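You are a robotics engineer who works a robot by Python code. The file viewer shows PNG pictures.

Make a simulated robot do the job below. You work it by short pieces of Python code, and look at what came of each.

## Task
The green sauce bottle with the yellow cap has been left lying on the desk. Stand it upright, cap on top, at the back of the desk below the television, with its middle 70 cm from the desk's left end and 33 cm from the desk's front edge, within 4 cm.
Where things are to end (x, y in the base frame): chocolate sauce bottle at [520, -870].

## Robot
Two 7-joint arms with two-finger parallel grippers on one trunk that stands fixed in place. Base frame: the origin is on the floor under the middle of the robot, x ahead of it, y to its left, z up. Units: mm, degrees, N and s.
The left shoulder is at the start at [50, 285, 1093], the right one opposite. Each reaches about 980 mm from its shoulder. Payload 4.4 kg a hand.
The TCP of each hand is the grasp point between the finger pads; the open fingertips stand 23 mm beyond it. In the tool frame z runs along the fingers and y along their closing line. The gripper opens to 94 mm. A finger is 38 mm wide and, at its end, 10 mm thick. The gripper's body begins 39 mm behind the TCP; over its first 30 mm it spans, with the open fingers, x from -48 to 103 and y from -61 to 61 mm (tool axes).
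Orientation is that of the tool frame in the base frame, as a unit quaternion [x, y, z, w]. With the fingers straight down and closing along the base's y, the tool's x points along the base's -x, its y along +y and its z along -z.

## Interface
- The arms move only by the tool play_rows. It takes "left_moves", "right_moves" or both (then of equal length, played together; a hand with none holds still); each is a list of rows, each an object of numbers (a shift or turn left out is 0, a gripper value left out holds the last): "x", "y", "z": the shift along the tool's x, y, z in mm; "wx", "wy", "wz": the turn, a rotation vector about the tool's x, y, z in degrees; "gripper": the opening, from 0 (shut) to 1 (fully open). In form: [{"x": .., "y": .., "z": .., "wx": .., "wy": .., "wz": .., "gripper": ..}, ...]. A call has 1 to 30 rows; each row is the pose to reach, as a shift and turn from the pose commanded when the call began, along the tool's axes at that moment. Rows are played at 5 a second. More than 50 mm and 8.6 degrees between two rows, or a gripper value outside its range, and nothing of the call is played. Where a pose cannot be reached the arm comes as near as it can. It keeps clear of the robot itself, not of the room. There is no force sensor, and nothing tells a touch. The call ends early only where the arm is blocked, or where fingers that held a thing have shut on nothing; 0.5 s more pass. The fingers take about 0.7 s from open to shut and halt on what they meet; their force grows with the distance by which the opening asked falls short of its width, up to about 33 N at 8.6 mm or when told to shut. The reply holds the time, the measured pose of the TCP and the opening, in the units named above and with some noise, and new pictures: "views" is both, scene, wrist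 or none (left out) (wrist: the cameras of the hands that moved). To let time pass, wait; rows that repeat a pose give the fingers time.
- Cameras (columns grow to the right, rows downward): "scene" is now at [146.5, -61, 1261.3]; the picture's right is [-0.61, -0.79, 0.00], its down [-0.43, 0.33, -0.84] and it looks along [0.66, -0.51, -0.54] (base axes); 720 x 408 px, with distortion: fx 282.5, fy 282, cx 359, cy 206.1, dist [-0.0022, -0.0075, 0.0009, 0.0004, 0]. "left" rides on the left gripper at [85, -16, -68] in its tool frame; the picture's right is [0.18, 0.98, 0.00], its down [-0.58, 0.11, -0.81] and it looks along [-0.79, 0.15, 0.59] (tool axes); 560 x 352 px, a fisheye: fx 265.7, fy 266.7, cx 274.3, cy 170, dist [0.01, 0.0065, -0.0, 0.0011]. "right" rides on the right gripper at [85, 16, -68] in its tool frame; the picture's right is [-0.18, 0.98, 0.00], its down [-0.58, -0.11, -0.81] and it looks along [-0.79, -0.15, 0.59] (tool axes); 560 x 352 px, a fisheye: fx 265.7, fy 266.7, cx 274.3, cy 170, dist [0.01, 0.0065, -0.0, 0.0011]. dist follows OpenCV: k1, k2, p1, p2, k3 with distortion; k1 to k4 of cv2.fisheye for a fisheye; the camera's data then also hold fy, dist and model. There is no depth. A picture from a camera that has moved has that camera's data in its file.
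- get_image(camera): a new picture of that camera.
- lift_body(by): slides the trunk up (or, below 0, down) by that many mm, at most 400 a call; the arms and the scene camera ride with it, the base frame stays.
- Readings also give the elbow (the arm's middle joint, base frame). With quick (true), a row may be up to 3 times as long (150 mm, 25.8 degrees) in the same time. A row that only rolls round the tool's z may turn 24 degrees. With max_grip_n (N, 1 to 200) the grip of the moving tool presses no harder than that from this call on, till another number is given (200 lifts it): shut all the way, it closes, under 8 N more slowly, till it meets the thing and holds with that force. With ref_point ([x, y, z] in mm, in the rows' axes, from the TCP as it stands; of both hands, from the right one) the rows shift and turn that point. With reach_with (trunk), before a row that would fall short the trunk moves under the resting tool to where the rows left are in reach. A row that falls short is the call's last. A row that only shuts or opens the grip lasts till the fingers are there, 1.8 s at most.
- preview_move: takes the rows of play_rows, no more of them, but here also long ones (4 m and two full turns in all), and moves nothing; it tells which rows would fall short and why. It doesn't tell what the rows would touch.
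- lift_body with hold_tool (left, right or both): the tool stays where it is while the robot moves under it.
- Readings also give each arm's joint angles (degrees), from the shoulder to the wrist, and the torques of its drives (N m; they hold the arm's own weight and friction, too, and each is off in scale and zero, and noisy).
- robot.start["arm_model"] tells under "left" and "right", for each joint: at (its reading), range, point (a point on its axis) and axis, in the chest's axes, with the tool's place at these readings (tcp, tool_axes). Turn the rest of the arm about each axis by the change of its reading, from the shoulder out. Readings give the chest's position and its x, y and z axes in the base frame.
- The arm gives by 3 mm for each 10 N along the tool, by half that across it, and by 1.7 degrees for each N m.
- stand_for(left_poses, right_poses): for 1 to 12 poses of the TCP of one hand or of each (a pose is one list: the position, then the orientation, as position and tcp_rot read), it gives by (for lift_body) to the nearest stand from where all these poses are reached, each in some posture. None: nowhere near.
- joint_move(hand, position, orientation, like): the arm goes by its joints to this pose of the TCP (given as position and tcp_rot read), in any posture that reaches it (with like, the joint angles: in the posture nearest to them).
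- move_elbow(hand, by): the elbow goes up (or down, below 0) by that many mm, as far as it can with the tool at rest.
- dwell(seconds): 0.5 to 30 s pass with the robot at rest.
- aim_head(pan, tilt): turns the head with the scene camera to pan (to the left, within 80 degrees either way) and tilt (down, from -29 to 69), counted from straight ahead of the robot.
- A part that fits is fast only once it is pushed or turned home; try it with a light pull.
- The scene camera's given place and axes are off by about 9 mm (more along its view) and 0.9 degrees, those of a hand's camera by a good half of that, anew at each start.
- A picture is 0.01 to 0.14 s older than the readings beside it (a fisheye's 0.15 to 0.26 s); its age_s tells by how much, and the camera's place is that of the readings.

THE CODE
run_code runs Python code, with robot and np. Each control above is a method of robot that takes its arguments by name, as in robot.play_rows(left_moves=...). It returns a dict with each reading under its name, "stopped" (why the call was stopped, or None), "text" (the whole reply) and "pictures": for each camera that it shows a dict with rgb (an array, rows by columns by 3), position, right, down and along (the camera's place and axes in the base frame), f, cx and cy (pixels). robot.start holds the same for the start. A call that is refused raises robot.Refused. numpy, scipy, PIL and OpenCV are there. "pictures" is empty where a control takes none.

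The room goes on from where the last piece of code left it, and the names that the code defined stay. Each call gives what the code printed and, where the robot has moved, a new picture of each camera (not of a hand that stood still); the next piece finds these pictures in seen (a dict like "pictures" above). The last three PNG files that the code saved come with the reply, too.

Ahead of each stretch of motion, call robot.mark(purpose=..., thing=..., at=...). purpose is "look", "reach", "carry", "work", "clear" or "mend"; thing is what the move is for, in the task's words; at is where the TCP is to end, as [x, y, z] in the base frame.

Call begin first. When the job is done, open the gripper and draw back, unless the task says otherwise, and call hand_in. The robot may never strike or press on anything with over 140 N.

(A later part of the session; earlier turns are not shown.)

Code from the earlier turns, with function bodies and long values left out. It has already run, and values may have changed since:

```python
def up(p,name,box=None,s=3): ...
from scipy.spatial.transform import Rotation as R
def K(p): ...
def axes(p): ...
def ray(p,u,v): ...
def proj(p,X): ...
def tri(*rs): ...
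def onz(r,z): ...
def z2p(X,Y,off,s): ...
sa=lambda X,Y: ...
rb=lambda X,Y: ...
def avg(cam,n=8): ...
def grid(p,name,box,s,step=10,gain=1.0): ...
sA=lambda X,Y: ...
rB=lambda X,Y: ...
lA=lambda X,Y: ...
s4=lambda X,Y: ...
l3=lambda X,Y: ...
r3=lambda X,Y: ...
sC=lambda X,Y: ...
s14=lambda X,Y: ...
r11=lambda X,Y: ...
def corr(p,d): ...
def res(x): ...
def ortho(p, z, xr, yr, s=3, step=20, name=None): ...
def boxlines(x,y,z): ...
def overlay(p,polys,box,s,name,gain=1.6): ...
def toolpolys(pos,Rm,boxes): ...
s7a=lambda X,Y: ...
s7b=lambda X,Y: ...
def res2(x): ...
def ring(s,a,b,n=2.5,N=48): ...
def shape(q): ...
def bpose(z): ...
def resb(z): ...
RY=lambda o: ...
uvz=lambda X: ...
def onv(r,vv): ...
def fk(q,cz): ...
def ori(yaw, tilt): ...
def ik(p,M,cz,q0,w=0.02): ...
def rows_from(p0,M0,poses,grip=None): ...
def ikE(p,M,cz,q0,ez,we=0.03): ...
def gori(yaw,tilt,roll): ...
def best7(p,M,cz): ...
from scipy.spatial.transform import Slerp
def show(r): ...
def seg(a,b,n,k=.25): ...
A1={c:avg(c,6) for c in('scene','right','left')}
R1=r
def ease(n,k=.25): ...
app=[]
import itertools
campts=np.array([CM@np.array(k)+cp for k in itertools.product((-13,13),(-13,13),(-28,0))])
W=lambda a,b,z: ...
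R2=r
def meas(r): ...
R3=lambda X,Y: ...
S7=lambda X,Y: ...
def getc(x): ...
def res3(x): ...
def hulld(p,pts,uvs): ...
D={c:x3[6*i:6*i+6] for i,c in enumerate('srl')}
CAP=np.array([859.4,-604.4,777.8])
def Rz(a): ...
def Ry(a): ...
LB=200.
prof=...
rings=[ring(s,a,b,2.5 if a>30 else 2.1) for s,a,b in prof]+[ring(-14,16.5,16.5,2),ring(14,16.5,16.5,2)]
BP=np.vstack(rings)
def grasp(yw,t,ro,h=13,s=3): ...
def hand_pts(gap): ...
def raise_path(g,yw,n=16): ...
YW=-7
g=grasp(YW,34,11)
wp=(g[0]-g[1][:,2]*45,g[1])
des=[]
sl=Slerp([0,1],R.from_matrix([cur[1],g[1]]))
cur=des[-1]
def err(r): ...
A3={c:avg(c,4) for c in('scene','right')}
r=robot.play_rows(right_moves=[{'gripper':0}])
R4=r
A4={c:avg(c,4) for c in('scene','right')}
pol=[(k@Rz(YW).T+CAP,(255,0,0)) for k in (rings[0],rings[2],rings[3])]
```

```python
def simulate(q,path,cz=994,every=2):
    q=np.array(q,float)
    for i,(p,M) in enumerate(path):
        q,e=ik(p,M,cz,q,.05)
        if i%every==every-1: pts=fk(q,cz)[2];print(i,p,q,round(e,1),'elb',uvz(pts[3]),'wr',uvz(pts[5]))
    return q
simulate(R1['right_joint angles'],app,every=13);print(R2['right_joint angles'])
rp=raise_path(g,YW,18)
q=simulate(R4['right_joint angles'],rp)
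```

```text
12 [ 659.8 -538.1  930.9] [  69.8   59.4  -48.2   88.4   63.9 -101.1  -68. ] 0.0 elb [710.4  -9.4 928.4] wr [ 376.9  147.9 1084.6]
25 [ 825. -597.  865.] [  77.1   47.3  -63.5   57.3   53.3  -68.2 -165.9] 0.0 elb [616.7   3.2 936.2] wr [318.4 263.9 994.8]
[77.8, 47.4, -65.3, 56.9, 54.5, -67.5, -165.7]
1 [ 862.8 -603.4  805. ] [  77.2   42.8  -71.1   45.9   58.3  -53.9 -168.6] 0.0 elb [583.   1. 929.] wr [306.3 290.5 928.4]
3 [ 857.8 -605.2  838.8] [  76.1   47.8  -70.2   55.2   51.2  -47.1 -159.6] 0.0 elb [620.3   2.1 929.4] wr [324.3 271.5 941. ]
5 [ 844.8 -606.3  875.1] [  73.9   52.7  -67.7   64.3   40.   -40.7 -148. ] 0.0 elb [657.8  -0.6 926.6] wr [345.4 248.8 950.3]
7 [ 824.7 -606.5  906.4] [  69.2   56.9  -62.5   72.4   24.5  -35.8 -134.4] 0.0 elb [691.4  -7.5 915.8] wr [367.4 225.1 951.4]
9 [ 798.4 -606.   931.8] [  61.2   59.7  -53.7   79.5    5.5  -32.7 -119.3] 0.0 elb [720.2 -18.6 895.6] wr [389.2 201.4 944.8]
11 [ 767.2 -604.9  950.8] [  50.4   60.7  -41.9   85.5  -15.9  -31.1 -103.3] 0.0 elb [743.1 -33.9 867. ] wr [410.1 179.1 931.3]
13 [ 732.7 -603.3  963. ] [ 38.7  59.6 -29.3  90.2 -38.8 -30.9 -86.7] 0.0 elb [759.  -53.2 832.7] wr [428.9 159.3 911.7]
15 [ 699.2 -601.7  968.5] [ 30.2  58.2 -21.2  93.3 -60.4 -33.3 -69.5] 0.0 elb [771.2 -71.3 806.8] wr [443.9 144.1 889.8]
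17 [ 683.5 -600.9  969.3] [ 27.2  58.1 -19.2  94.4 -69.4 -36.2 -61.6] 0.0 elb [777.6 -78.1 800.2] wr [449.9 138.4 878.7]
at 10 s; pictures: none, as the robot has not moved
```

```python
Mb0=Rz(YW);REL=(Mb0.T@(g[0]-CAP),Mb0.T@g[1]);b0=CAP-LB*Mb0[:,0]
def hand(c,Mx): return (c+Mx@REL[0],Mx@REL[1])
def raise2(dyaw,db,n=18,lift=14):
    out=[]
    for s in ease(n,.2):
        Mx=Rz(YW+dyaw*s**1.5)@Ry(-90*s);low=(BP@Mx.T)[:,2].min()
        c=b0+np.array(db)*s+LB*Mx[:,0];c[2]=(CAP[2]-27.5)-low+2*min(1,s*5)+lift*s**4
        out.append(hand(c,Mx))
    return out
for dyaw,fy in[(0,-20),(-15,-45),(-30,-45)]:
    print('---',dyaw,fy)
    rp=raise2(dyaw,[35,-25,0]);q=simulate(R4['right_joint angles'],rp,every=6)
    simulate(q,seg(rp[-1],hand(np.array([520,-870,965.]),Rz(fy)@Ry(-90)),10),every=5)
    print(max(uvz(M@k+p)[1] for p,M in rp for k in campts))
```

```text
--- 0 -20
5 [ 844.8 -606.3  875.1] [  73.9   52.7  -67.7   64.3   40.   -40.7 -148. ] 0.0 elb [657.8  -0.6 926.6] wr [345.4 248.8 950.3]
11 [ 767.2 -604.9  950.8] [  50.4   60.7  -41.9   85.5  -15.9  -31.1 -103.3] 0.0 elb [743.1 -33.9 867. ] wr [410.1 179.1 931.3]
17 [ 683.5 -600.9  969.3] [ 27.2  58.1 -19.2  94.4 -69.4 -36.2 -61.6] 0.0 elb [777.6 -78.1 800.2] wr [449.9 138.4 878.7]
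4 [ 596.2 -732.1  968.6] [  1.9  74.5  -2.8  94.  -69.5 -43.4 -45.1] 0.0 elb [ 882.8 -110.4  881.4] wr [590.4 163.3 878.1]
9 [ 508.9 -863.2  968. ] [-23.8  69.3  30.1  86.4 -83.3 -34.6 -31.7] 0.0 elb [ 922.3 -161.2  859.8] wr [730.3 189.8 877.4]
429.9512072336514
--- -15 -45
5 [ 843.8 -613.9  875.1] [  74.1   52.6  -68.    63.8   37.8  -42.  -145.3] 0.0 elb [656.9  -0.4 927.2] wr [345.8 250.7 950.3]
11 [ 765.2 -617.2  950.8] [ 56.   61.7 -50.2  85.2 -18.4 -41.5 -98.4] 0.0 elb [739.9 -27.2 885.4] wr [398.1 176.2 931.2]
17 [ 685.  -597.8  969.3] [ 44.   64.4 -45.2  94.5 -56.1 -59.9 -71.4] 0.0 elb [774.6 -47.2 864. ] wr [413.6 125.5 878.7]
4 [ 598.9 -728.5  968.6] [ 35.4  80.2 -44.   95.  -50.4 -67.5 -63.4] 0.0 elb [861.2 -79.  932.6] wr [540.1 154.1 878.1]
9 [ 512.8 -859.1  968. ] [ 29.7  92.5 -48.3  88.6 -43.6 -72.5 -52.1] 0.0 elb [ 903.7 -109.  1003.4] wr [666.6 188.1 877.4]
430.0509757646065
--- -30 -45
5 [ 842.5 -621.5  875.1] [  74.3   52.6  -68.2   63.4   35.9  -43.4 -142.7] 0.0 elb [656.1  -0.2 927.9] wr [346.3 252.6 950.3]
11 [ 761.2 -629.   950.8] [ 60.4  61.5 -56.3  84.5 -18.8 -51.4 -96.7] 0.0 elb [732.7 -21.8 897.2] wr [385.8 175.2 931.2]
17 [ 687.3 -595.3  969.3] [ 53.5  62.  -56.4  92.2 -51.1 -75.5 -81.3] 0.0 elb [745.  -31.4 876.9] wr [375.3 122.5 878.7]
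4 [ 600.  -727.2  968.6] [ 46.8  79.  -55.9  94.3 -46.8 -74.7 -69.1] 0.0 elb [847.8 -68.9 936.2] wr [520.9 155.  878.1]
9 [ 512.8 -859.1  968. ] [ 41.7  92.1 -59.7  88.6 -44.1 -72.1 -52.6] 0.0 elb [ 904.7 -109.8  999.5] wr [666.6 188.1 877.4]
430.15065289278783
at 10 s; pictures: none, as the robot has not moved
```

```python
rp=raise2(-18,[35,-30,0],20,lift=20)
rows=rows_from(*cur,rp)
pv=robot.preview_move(right_moves=rows)['text'];print(pv)
if 'every row' in pv:
    robot.mark(purpose='carry',thing='green sauce bottle',at=[513,-859,953])
    r=robot.play_rows(right_moves=rows);show(r);cur=rp[-1];err(r);R5=r
    def bottle_from(m):
        Mx=m[1]@REL[1].T;return m[0]-Mx@(REL[0]+[-2,0,2]),Mx
    def look(r,box,s=6):
        A={c:avg(c,4) for c in('scene','right','left')}
        c_,Mx=bottle_from(meas(r))
        pol=[(k@Mx.T+c_,(255,0,0)) for k in (rings[0],rings[2],rings[3],rings[-2],rings[-1])]
        overlay(corr(A['right'],D['r']),pol[-2:],(130,40,430,240),4,'a.png',1.6)
        overlay(corr(A['scene'],D['s']),pol,box,s,'b.png',1.6)
        return A
    A5=look(r,(300,50,480,230))
```

```text
every row is in reach
stopped None t 15.3 {'right_position': [685.7, -603.9, 975.9], 'right_tcp_rot': [0.448, -0.146, 0.839, 0.272], 'right_finger_gap': 32.3, 'right_joint angles': [47.8, 65.1, -49.3, 94.1, -53.5, -62.9, -73.3], 'right_joint torques': [23.05, 15.55, 13.33, 3.57, -1.19, -0.54, -0.07], 'right_elbow': [198.8, -660.7, 876.0]} [0.2, -0.5, 994.9]
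err [ 0.3 -1.6  0.6] [-0.  -0.2  0.1]
scene [ 147.   -61.4 1162.1] [0. 0. 0.] [0.6644, -0.512, -0.5445]
right [ 593.4 -554.1 1008.5] [0. 0. 0.] [0.8421, -0.4259, -0.3306]
left [558.5 -25.8 975.5] [0. 0. 0.] [0.7914, 0.149, -0.593]
at 15 s; pictures: scene, right, a.png, b.png
```

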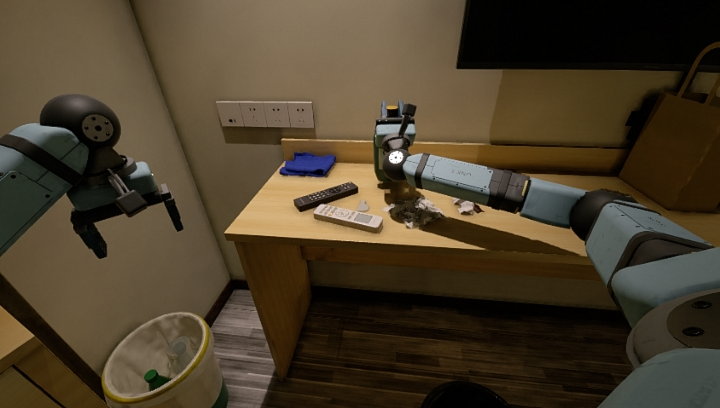

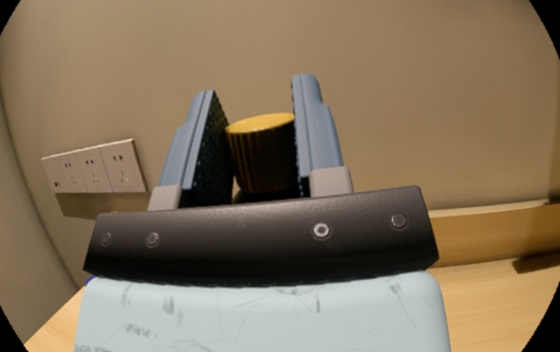

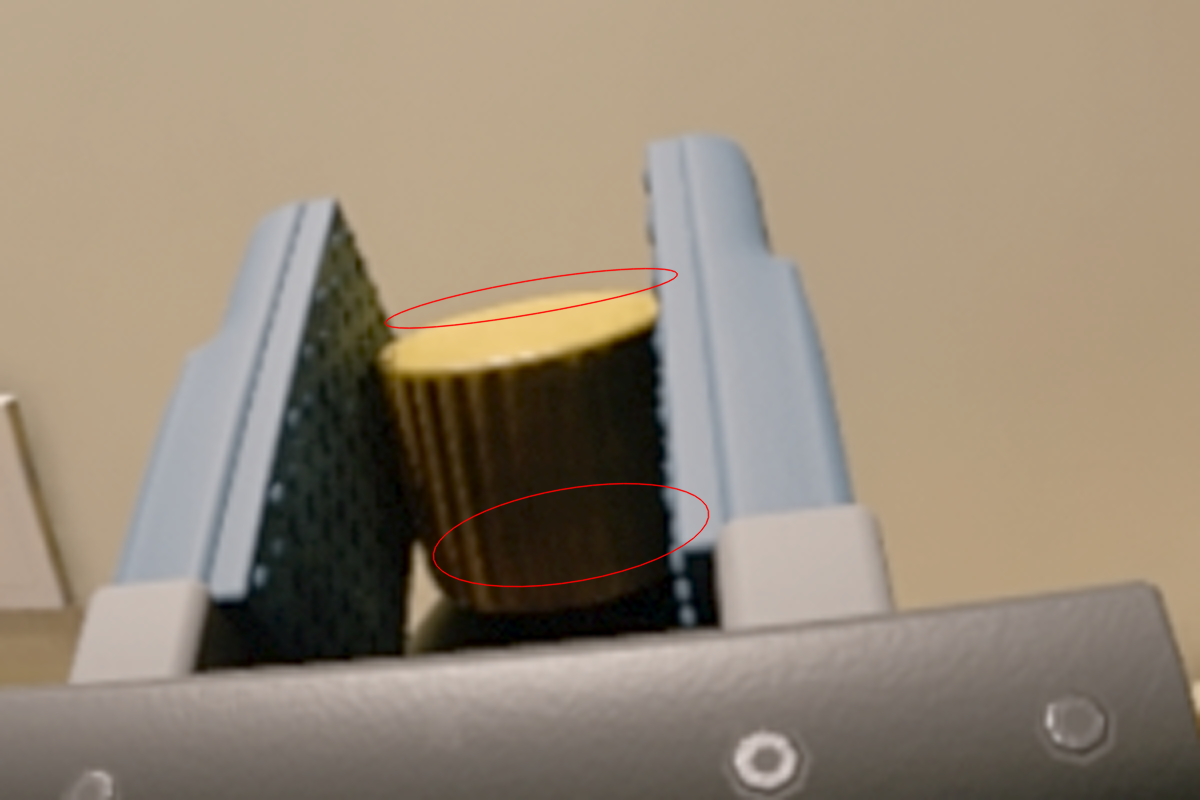

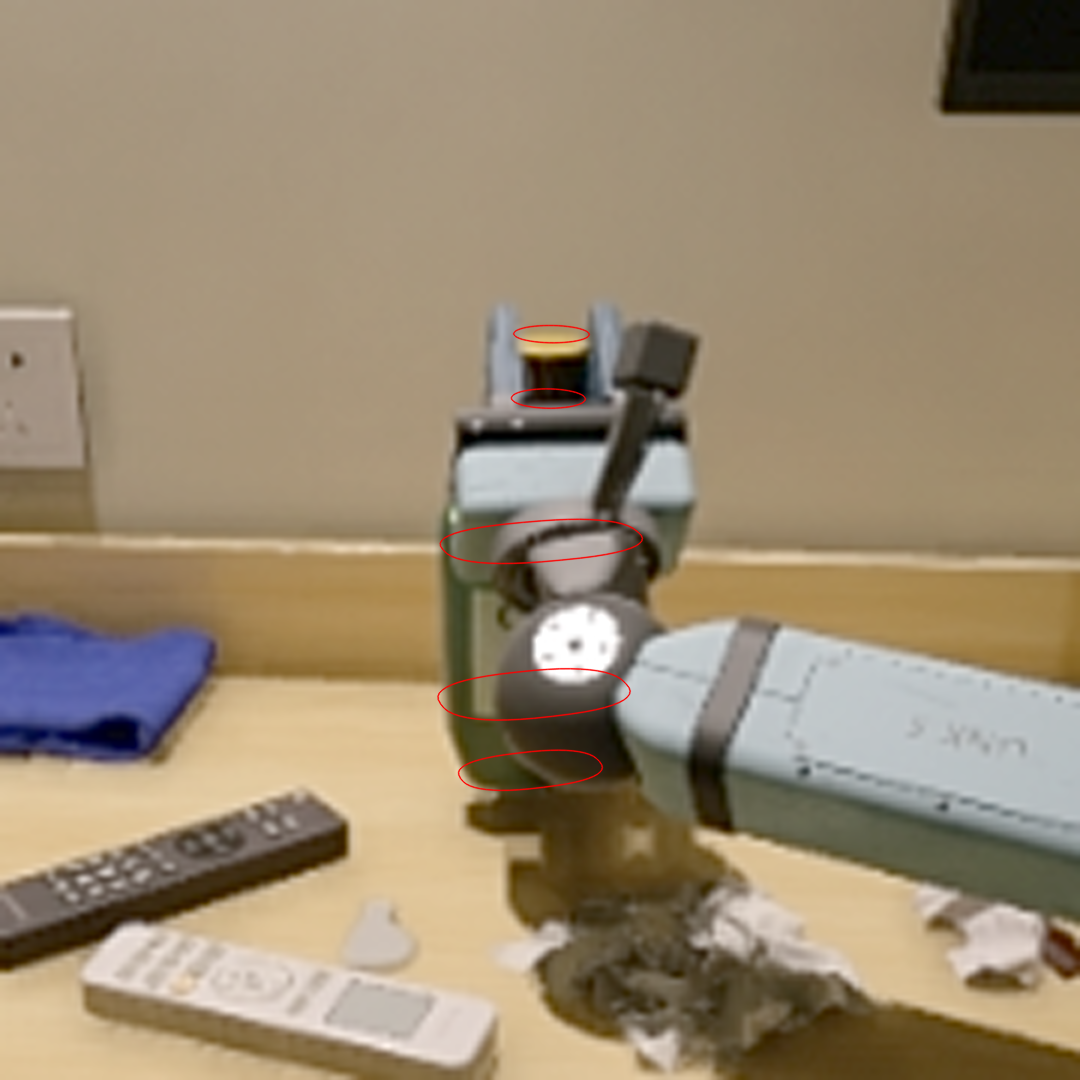

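```python
c0=cur[0]-(Rz(YW-18)@Ry(-90))@REL[0];GOAL=np.array([518,-871,958.])
a0,a1=uvz(c0),uvz(GOAL);print(a0,a1)
cp_=[]
for s in ease(15,.3):
    uu=a0[0]+(a1[0]-a0[0])*s;vv=a0[1]+(a1[1]-a0[1])*(1-(1-s)**2);zz=a0[2]+(a1[2]-a0[2])*s+20*np.sin(np.pi*s)
    cp_.append(hand(W(uu,vv,zz),Rz(-25-20*(1-(1-s)**1.5))@Ry(-90)))
rows=rows_from(*cur,cp_)
simulate(R5['right_joint angles'],cp_,every=5)
pv=robot.preview_move(right_moves=rows)['text'];print(pv)
if 'every row' in pv:
    robot.mark(purpose='carry',thing='green sauce bottle',at=[511,-860,952])
    r=robot.play_rows(right_moves=rows);show(r);cur=cp_[-1];err(r);R6=r
    def bottle_from(m):
        Mx=m[1]@REL[1].T;return m[0]-Mx@(REL[0]+[0.5,0,2]),Mx
    A6=look(r,(430,70,600,230))
```

```text
[386.6 273.2 972.3] [696.9 332.1 958. ]
4 [ 644.  -684.4  986.9] [ 45.   72.8 -47.7  93.3 -50.4 -65.8 -71.4] 0.0 elb [818.2 -56.7 905.6] wr [478.3 154.9 896.3]
9 [ 569.9 -794.1  980.8] [ 38.9  84.6 -48.9  90.9 -46.1 -70.2 -62.6] 0.0 elb [876.6 -87.  959.5] wr [587.4 181.3 890.2]
14 [ 510.8 -860.1  961. ] [ 34.1  92.3 -53.4  88.4 -44.1 -72.9 -51.5] 0.0 elb [ 904.  -109.2 1001. ] wr [668.7 187.4 870.4]
every row is in reach
stopped None t 18.8 {'right_position': [509.3, -860.9, 959.6], 'right_tcp_rot': [0.415, -0.221, 0.78, 0.414], 'right_finger_gap': 32.3, 'right_joint angles': [30.7, 92.3, -50.2, 88.3, -44.1, -73.1, -51.1], 'right_joint torques': [13.51, 27.27, 13.55, -1.44, -1.05, -1.04, -0.03], 'right_elbow': [60.0, -701.3, 1002.2]} [0.1, -0.6, 994.9]
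err [-1.5 -0.8 -1.4] [ 0.  -0.1  0.1]
scene [ 146.9  -61.6 1162.1] [0. 0. 0.] [0.6645, -0.5118, -0.5445]
right [ 440.2 -783.8  993.4] [0. 0. 0.] [0.6466, -0.6889, -0.3274]
left [558.4 -25.9 975.5] [0. 0. 0.] [0.7914, 0.1491, -0.5929]
at 19 s; pictures: scene, right, a.png, b.png
```

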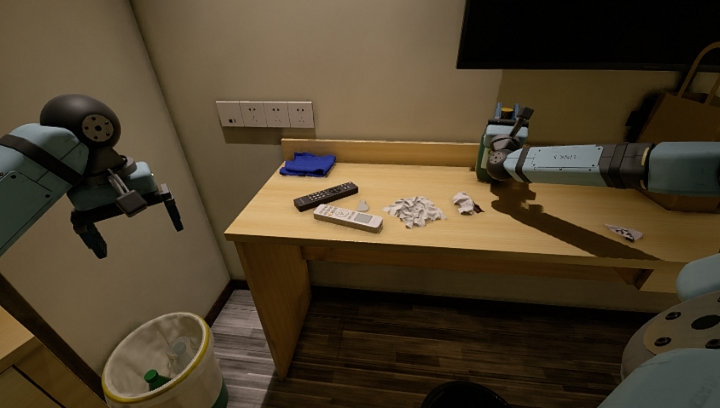

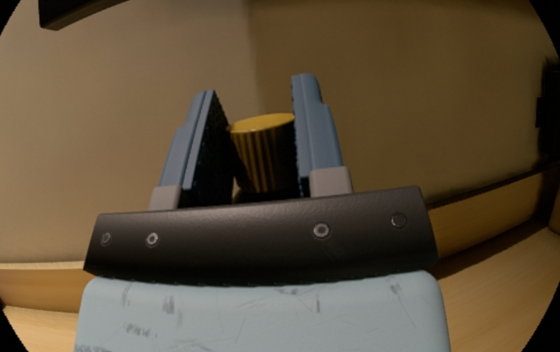

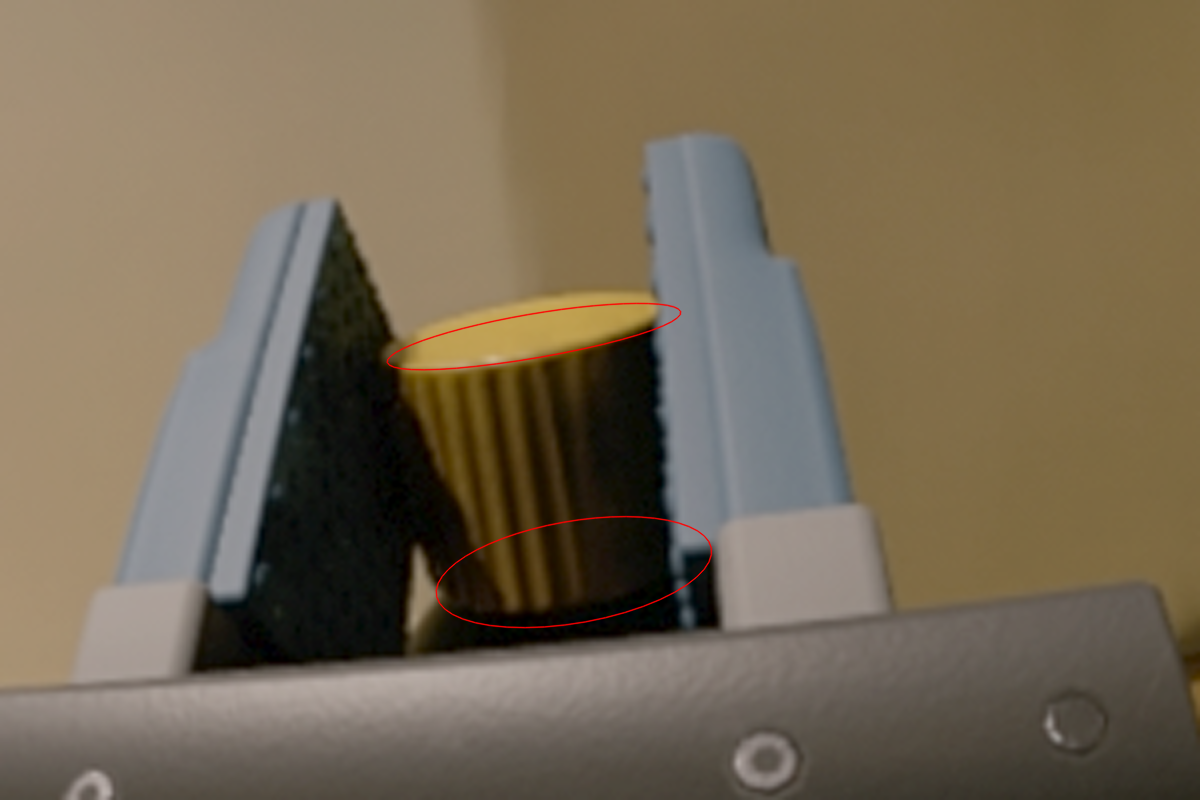

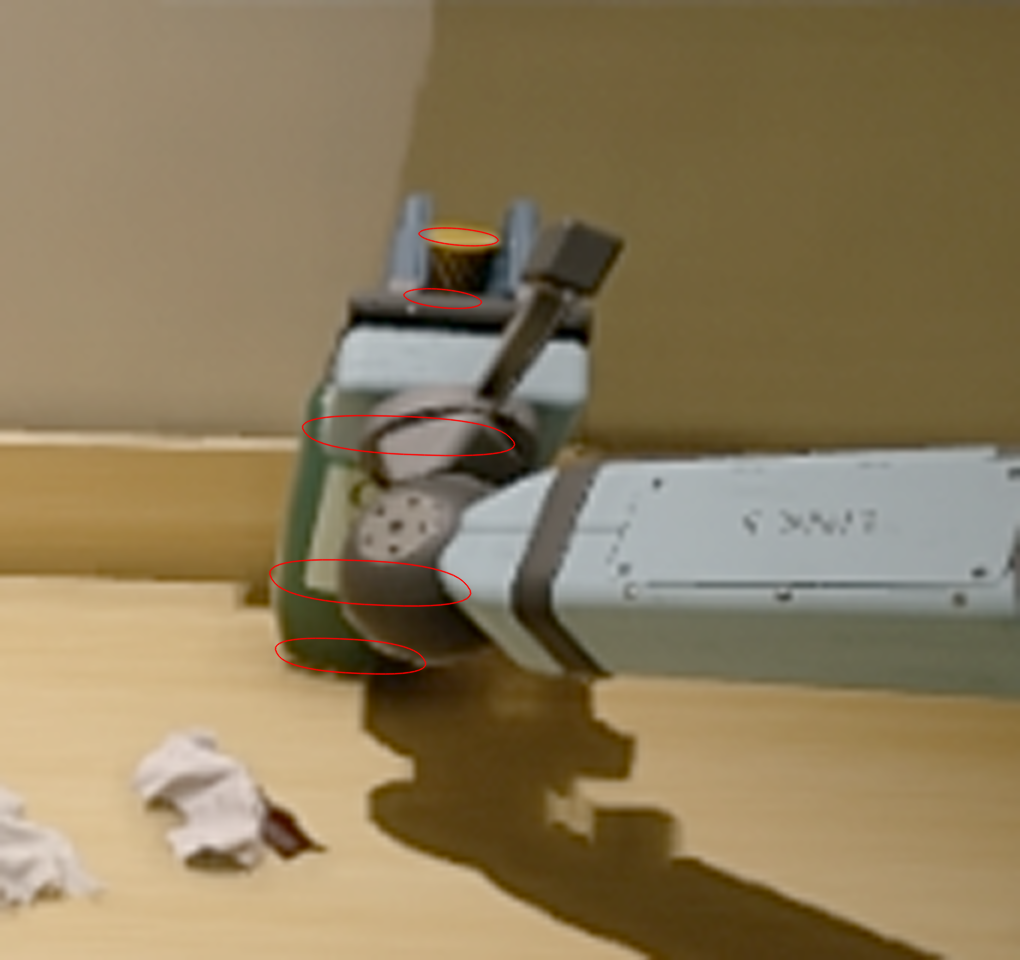

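```python
dn=[(cur[0]-[0,0,d],cur[1]) for d in(3,6,8)]
r=robot.play_rows(right_moves=rows_from(*cur,dn));show(r);cur=dn[-1];err(r);R7=r
A7=look(r,(430,70,600,230))
```

```text
stopped None t 19.8 {'right_position': [510.7, -860.5, 953.2], 'right_tcp_rot': [0.413, -0.219, 0.781, 0.415], 'right_finger_gap': 32.3, 'right_joint angles': [30.4, 92.0, -50.5, 88.0, -44.4, -73.4, -50.8], 'right_joint torques': [11.26, 24.29, 11.62, -1.45, -0.79, -0.68, 0.01], 'right_elbow': [61.3, -705.6, 999.6]} [-0.2, -0.3, 995.0]
err [-0.1 -0.4  0.2] [ 0.1  0.3 -0. ]
scene [ 146.6  -61.1 1162.2] [0. 0. 0.] [0.6647, -0.5121, -0.544]
right [ 440.  -784.1  987.6] [0. 0. 0.] [0.6453, -0.6914, -0.3248]
left [558.2 -25.6 975.8] [0. 0. 0.] [0.7917, 0.1487, -0.5925]
at 20 s; pictures: scene, right, a.png, b.png
```

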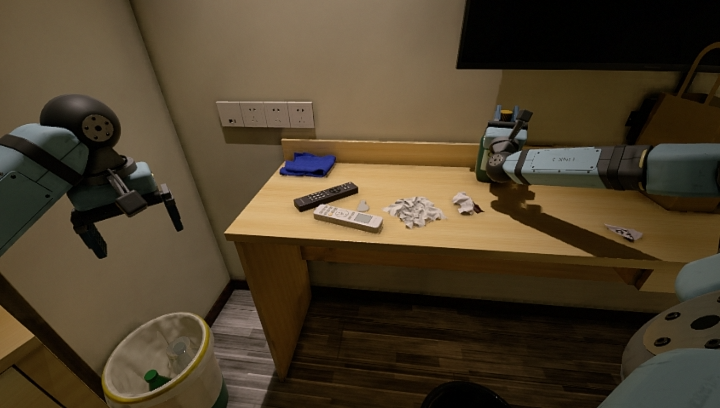

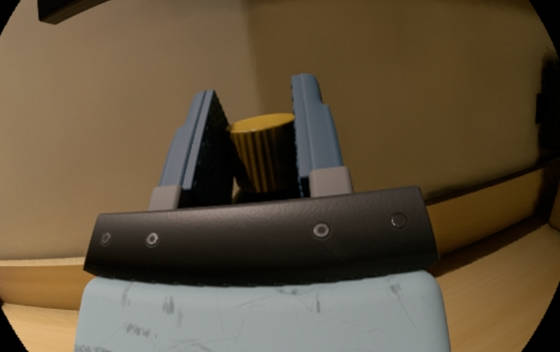

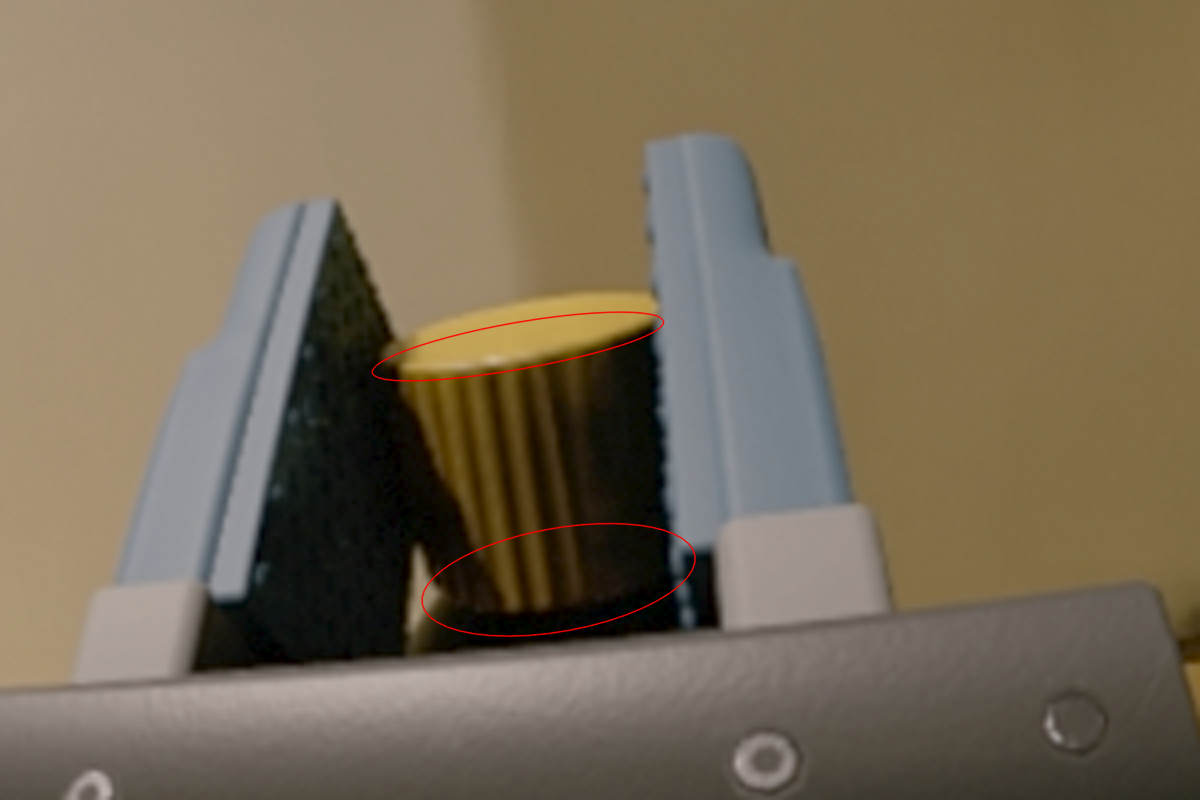

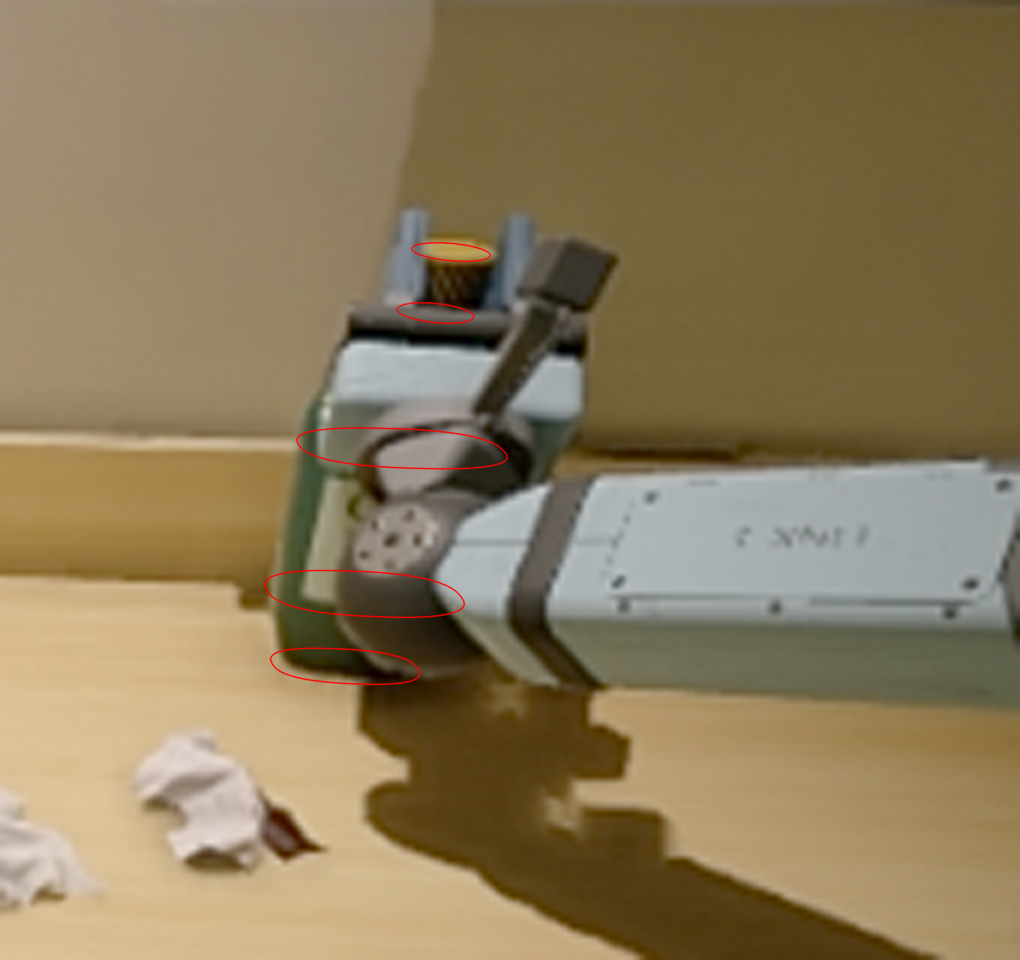

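```python
hd=cur[1][:,2]*[1,1,0];hd/=np.linalg.norm(hd)
END=cur[0]-hd*190+np.array([0,0,50])
robot.mark(purpose='clear',thing='green sauce bottle',at=[float(a) for a in END])
r=robot.play_rows(right_moves=[{'gripper':.7}]);show(r);err(r)
A8=look(r,(430,70,600,230))
```

```text
stopped None t 20.8 {'right_position': [510.7, -860.5, 953.8], 'right_tcp_rot': [0.413, -0.219, 0.781, 0.415], 'right_finger_gap': 65.3, 'right_joint angles': [30.3, 92.0, -50.6, 88.1, -44.4, -73.6, -50.7], 'right_joint torques': [10.39, 24.77, 11.33, -1.0, -0.45, -0.6, 0.0], 'right_elbow': [61.3, -705.6, 999.6]} [-0.2, -0.2, 994.9]
err [-0.1 -0.4  0.8] [ 0.1  0.3 -0. ]
scene [ 146.6  -61.  1162.2] [0. 0. 0.] [0.6647, -0.5122, -0.5439]
right [ 438.9 -783.5  987.1] [0. 0. 0.] [0.6452, -0.691, -0.326]
left [558.2 -25.4 975.7] [0. 0. 0.] [0.7916, 0.1488, -0.5926]
at 21 s; pictures: scene, right, a.png, b.png
```

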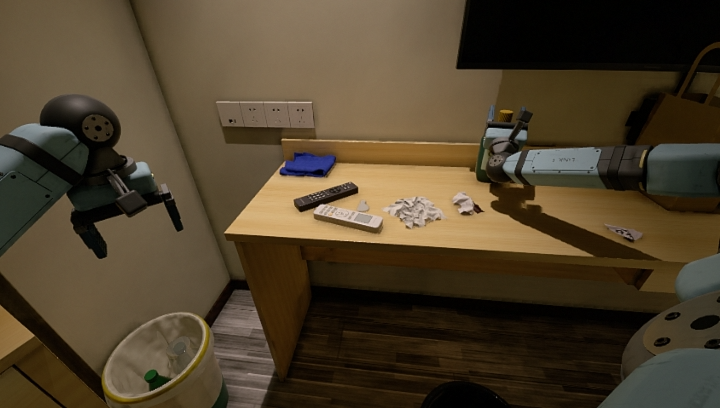

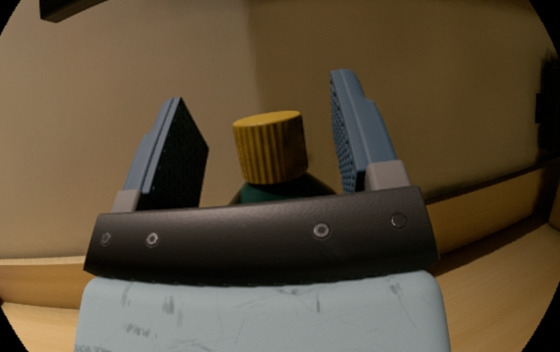

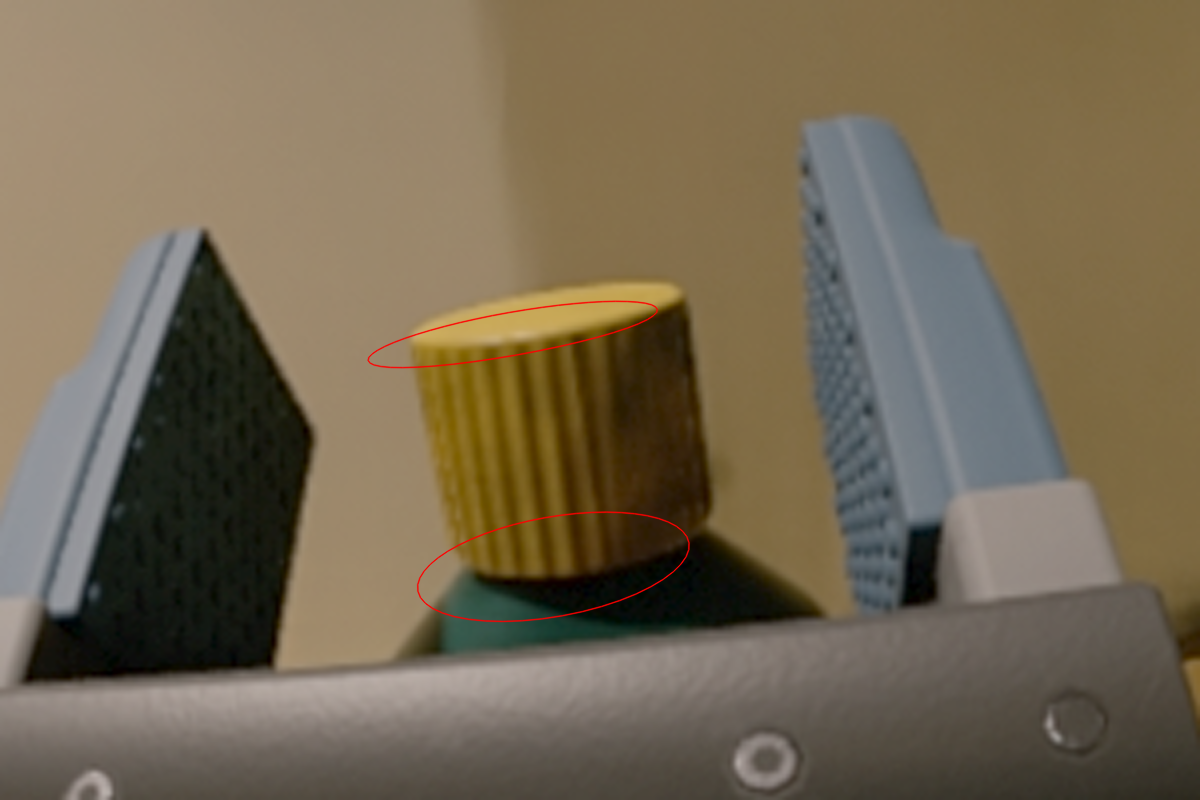

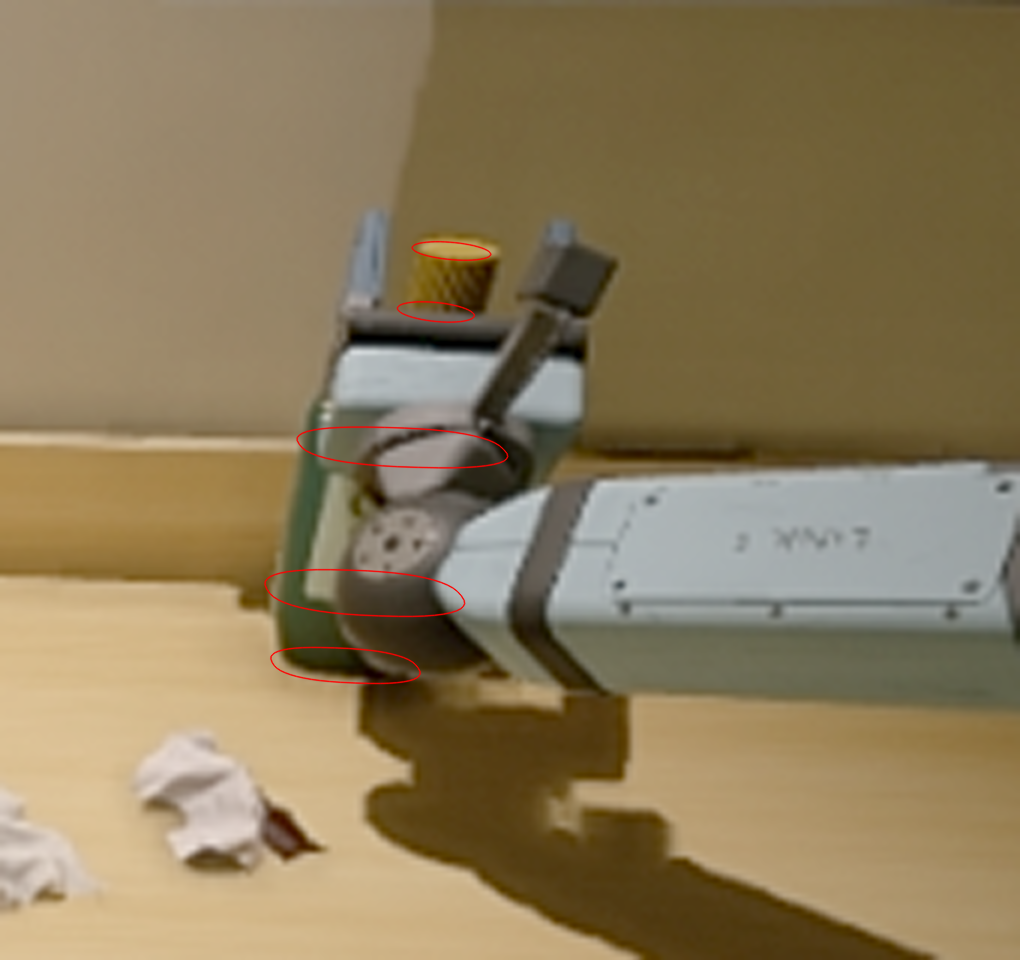

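```python
END=cur[0]-hd*180+np.array([15,10,85])
back=[]
for s in ease(11,.3):
    back.append((cur[0]-hd*180*s+np.array([15*s*s,10*s*s,85*s**1.3]),cur[1]@Ry(-34*s*s)))
print(back[-1][1][:,2]);simulate(r['right_joint angles'],back,every=11)
rows=rows_from(*cur,back,np.minimum(1,np.linspace(.7,1.2,11)))
pv=robot.preview_move(right_moves=rows)['text'];print(pv)
if 'every row' in pv and abs(back[-1][1][2,2])<.1:
    robot.mark(purpose='clear',thing='green sauce bottle',at=[float(a) for a in END])
    r=robot.play_rows(right_moves=rows);show(r);cur=back[-1]
    A9={c:avg(c,4) for c in('scene','right')}
    Mx=Rz(-45)@Ry(-90);pol=[(k@Mx.T+[520,-870,949.5],(255,0,0)) for k in (rings[0],rings[2],rings[3],rings[-1])]
    overlay(corr(A9['right'],D['r']),pol,(130,0,430,240),4,'a.png',1.6)
    overlay(corr(A9['scene'],D['s']),pol,(430,70,600,230),6,'b.png',1.6)
    up(np.vstack([A1['scene']['rgb'][130:260,260:660],A9['scene']['rgb'][130:260,260:660]]),'c.png',None,4)
```

```text
[ 0.6 -0.8 -0. ]
10 [ 425.1 -700.9 1038. ] [ 36.6 115.6 -43.6 126.9  10.  -74.9 -74.2] 0.0 elb [ 948.6 -204.2 1138.6] wr [ 611.5  -12.9 1038. ]
every row is in reach
stopped None t 23.4 {'right_position': [424.6, -700.2, 1037.5], 'right_tcp_rot': [0.625, -0.331, 0.624, 0.332], 'right_finger_gap': 94.2, 'right_joint angles': [39.7, 114.4, -45.3, 127.0, 9.8, -75.2, -76.2], 'right_joint torques': [3.84, 17.09, 9.61, -3.46, -0.92, -0.37, 0.08], 'right_elbow': [-40.7, -673.5, 1126.8]} [-0.2, -0.2, 994.5]
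scene [ 146.5  -60.9 1161.8] [0. 0. 0.] [0.6647, -0.5122, -0.5438]
right [ 374.  -652.9 1124. ] [0. 0. 0.] [0.451, -0.4056, -0.7951]
at 23 s; pictures: scene, right, a.png, b.png, c.png
```

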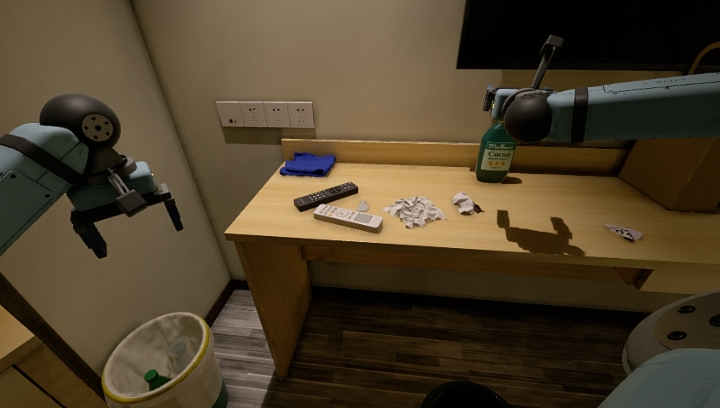

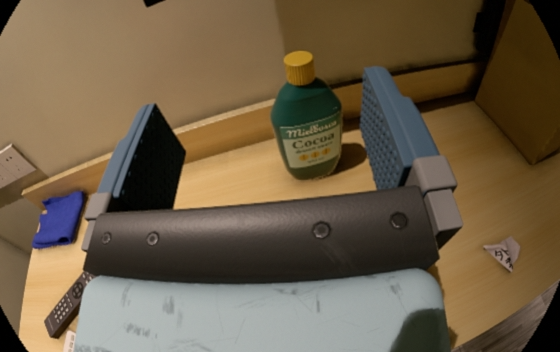

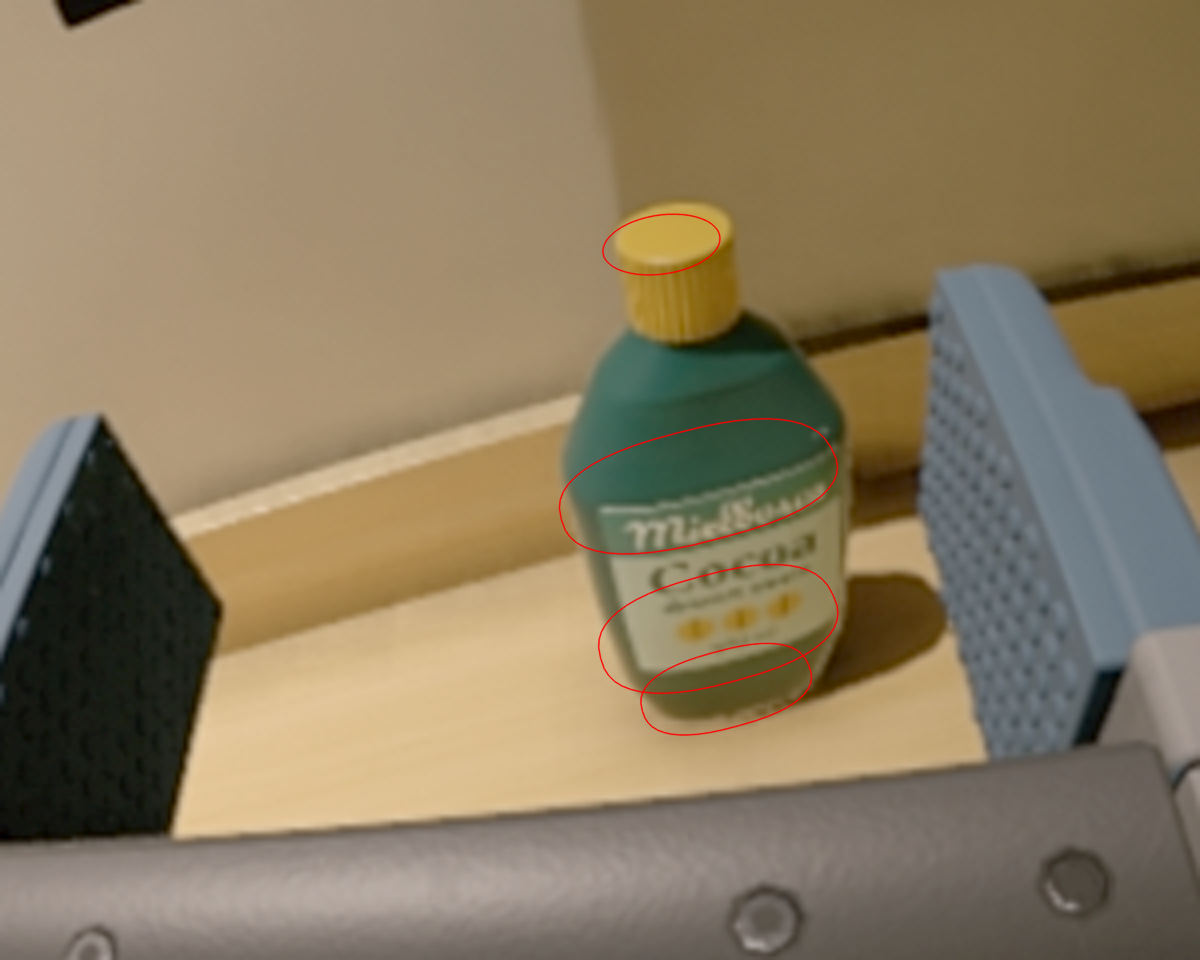

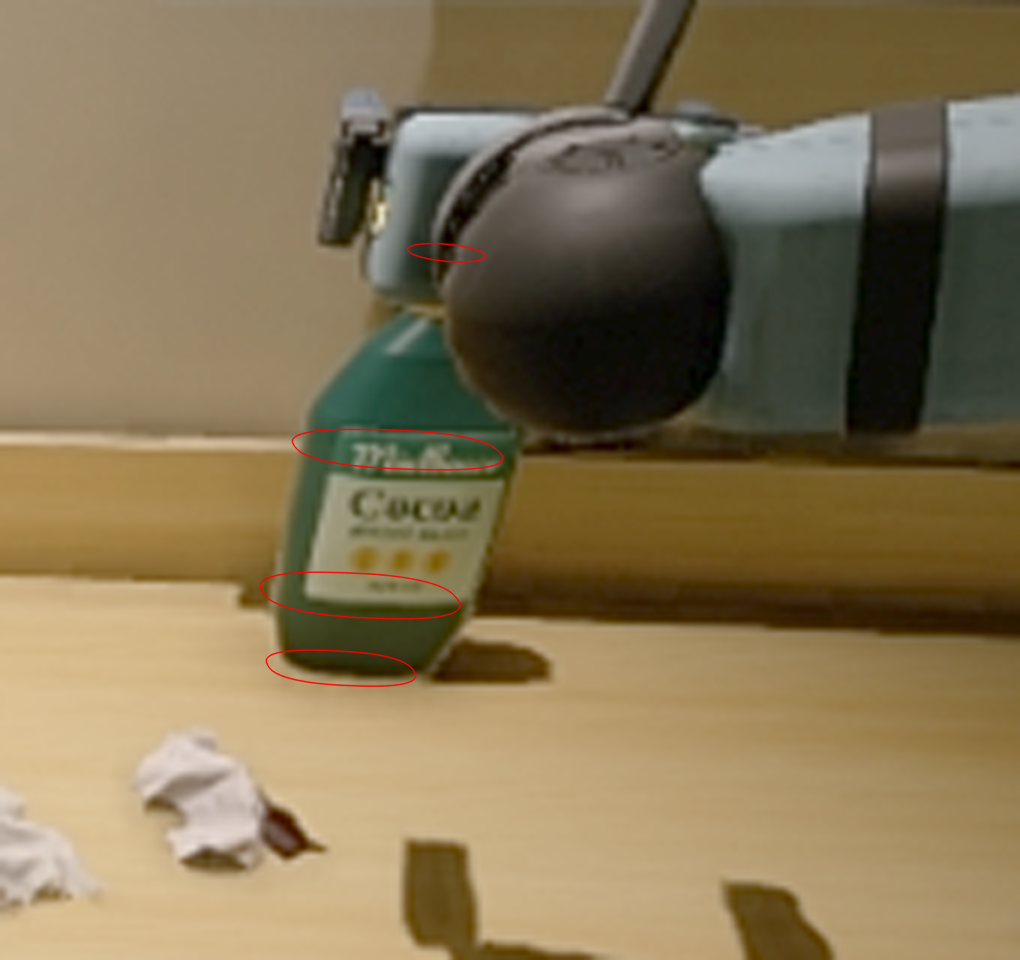

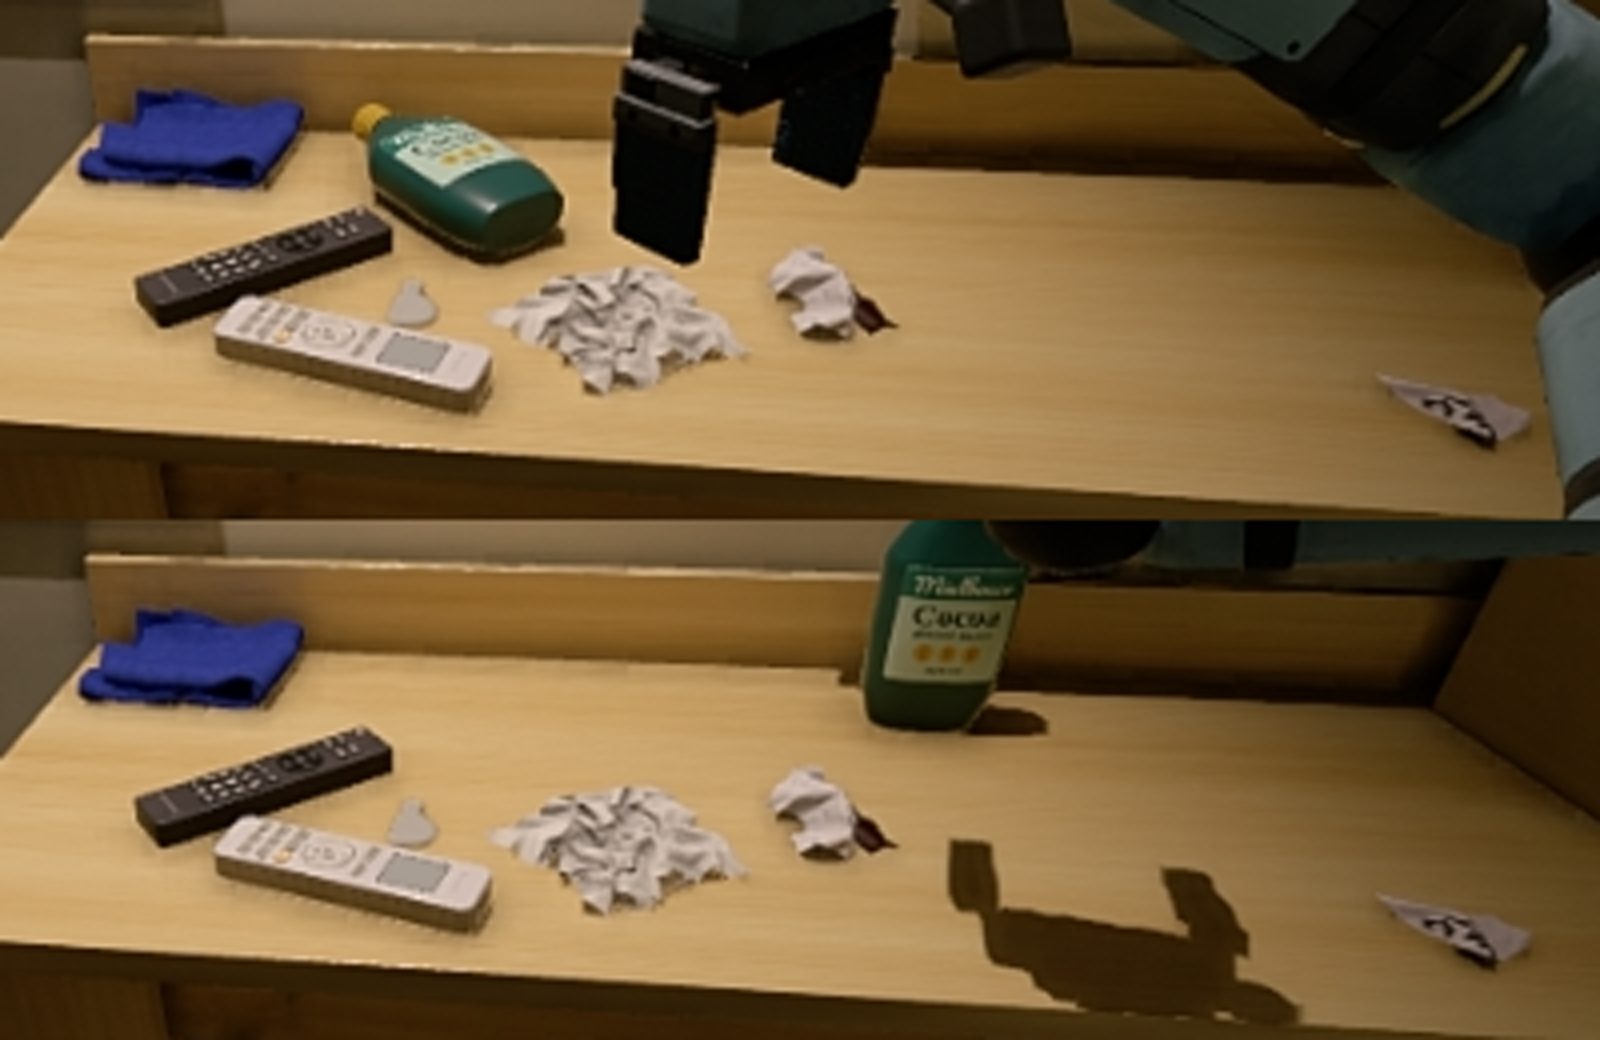

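```python
X,e=tri(ray(corr(A9['right'],D['r']),*z2p(674,233,(130,0),4)),ray(corr(A8['right'],D['r']),*z2p(548,314,(130,40),4)),ray(corr(A8['scene'],D['s']),*z2p(460,248,(430,70),6)))
print('cap top',X,e,'from left end, front edge',uvz(X)[:2],'off goal',np.linalg.norm(X[:2]-[520,-870]))
```

```text
cap top [ 516.4 -874.4  965.5] [1.4, 1.1, 0.3] from left end, front edge [700.4 333.3] off goal 5.654707164022749
at 23 s; pictures: none, as the robot has not moved
```

Request:
hand_in()

```text
Handed in.
```

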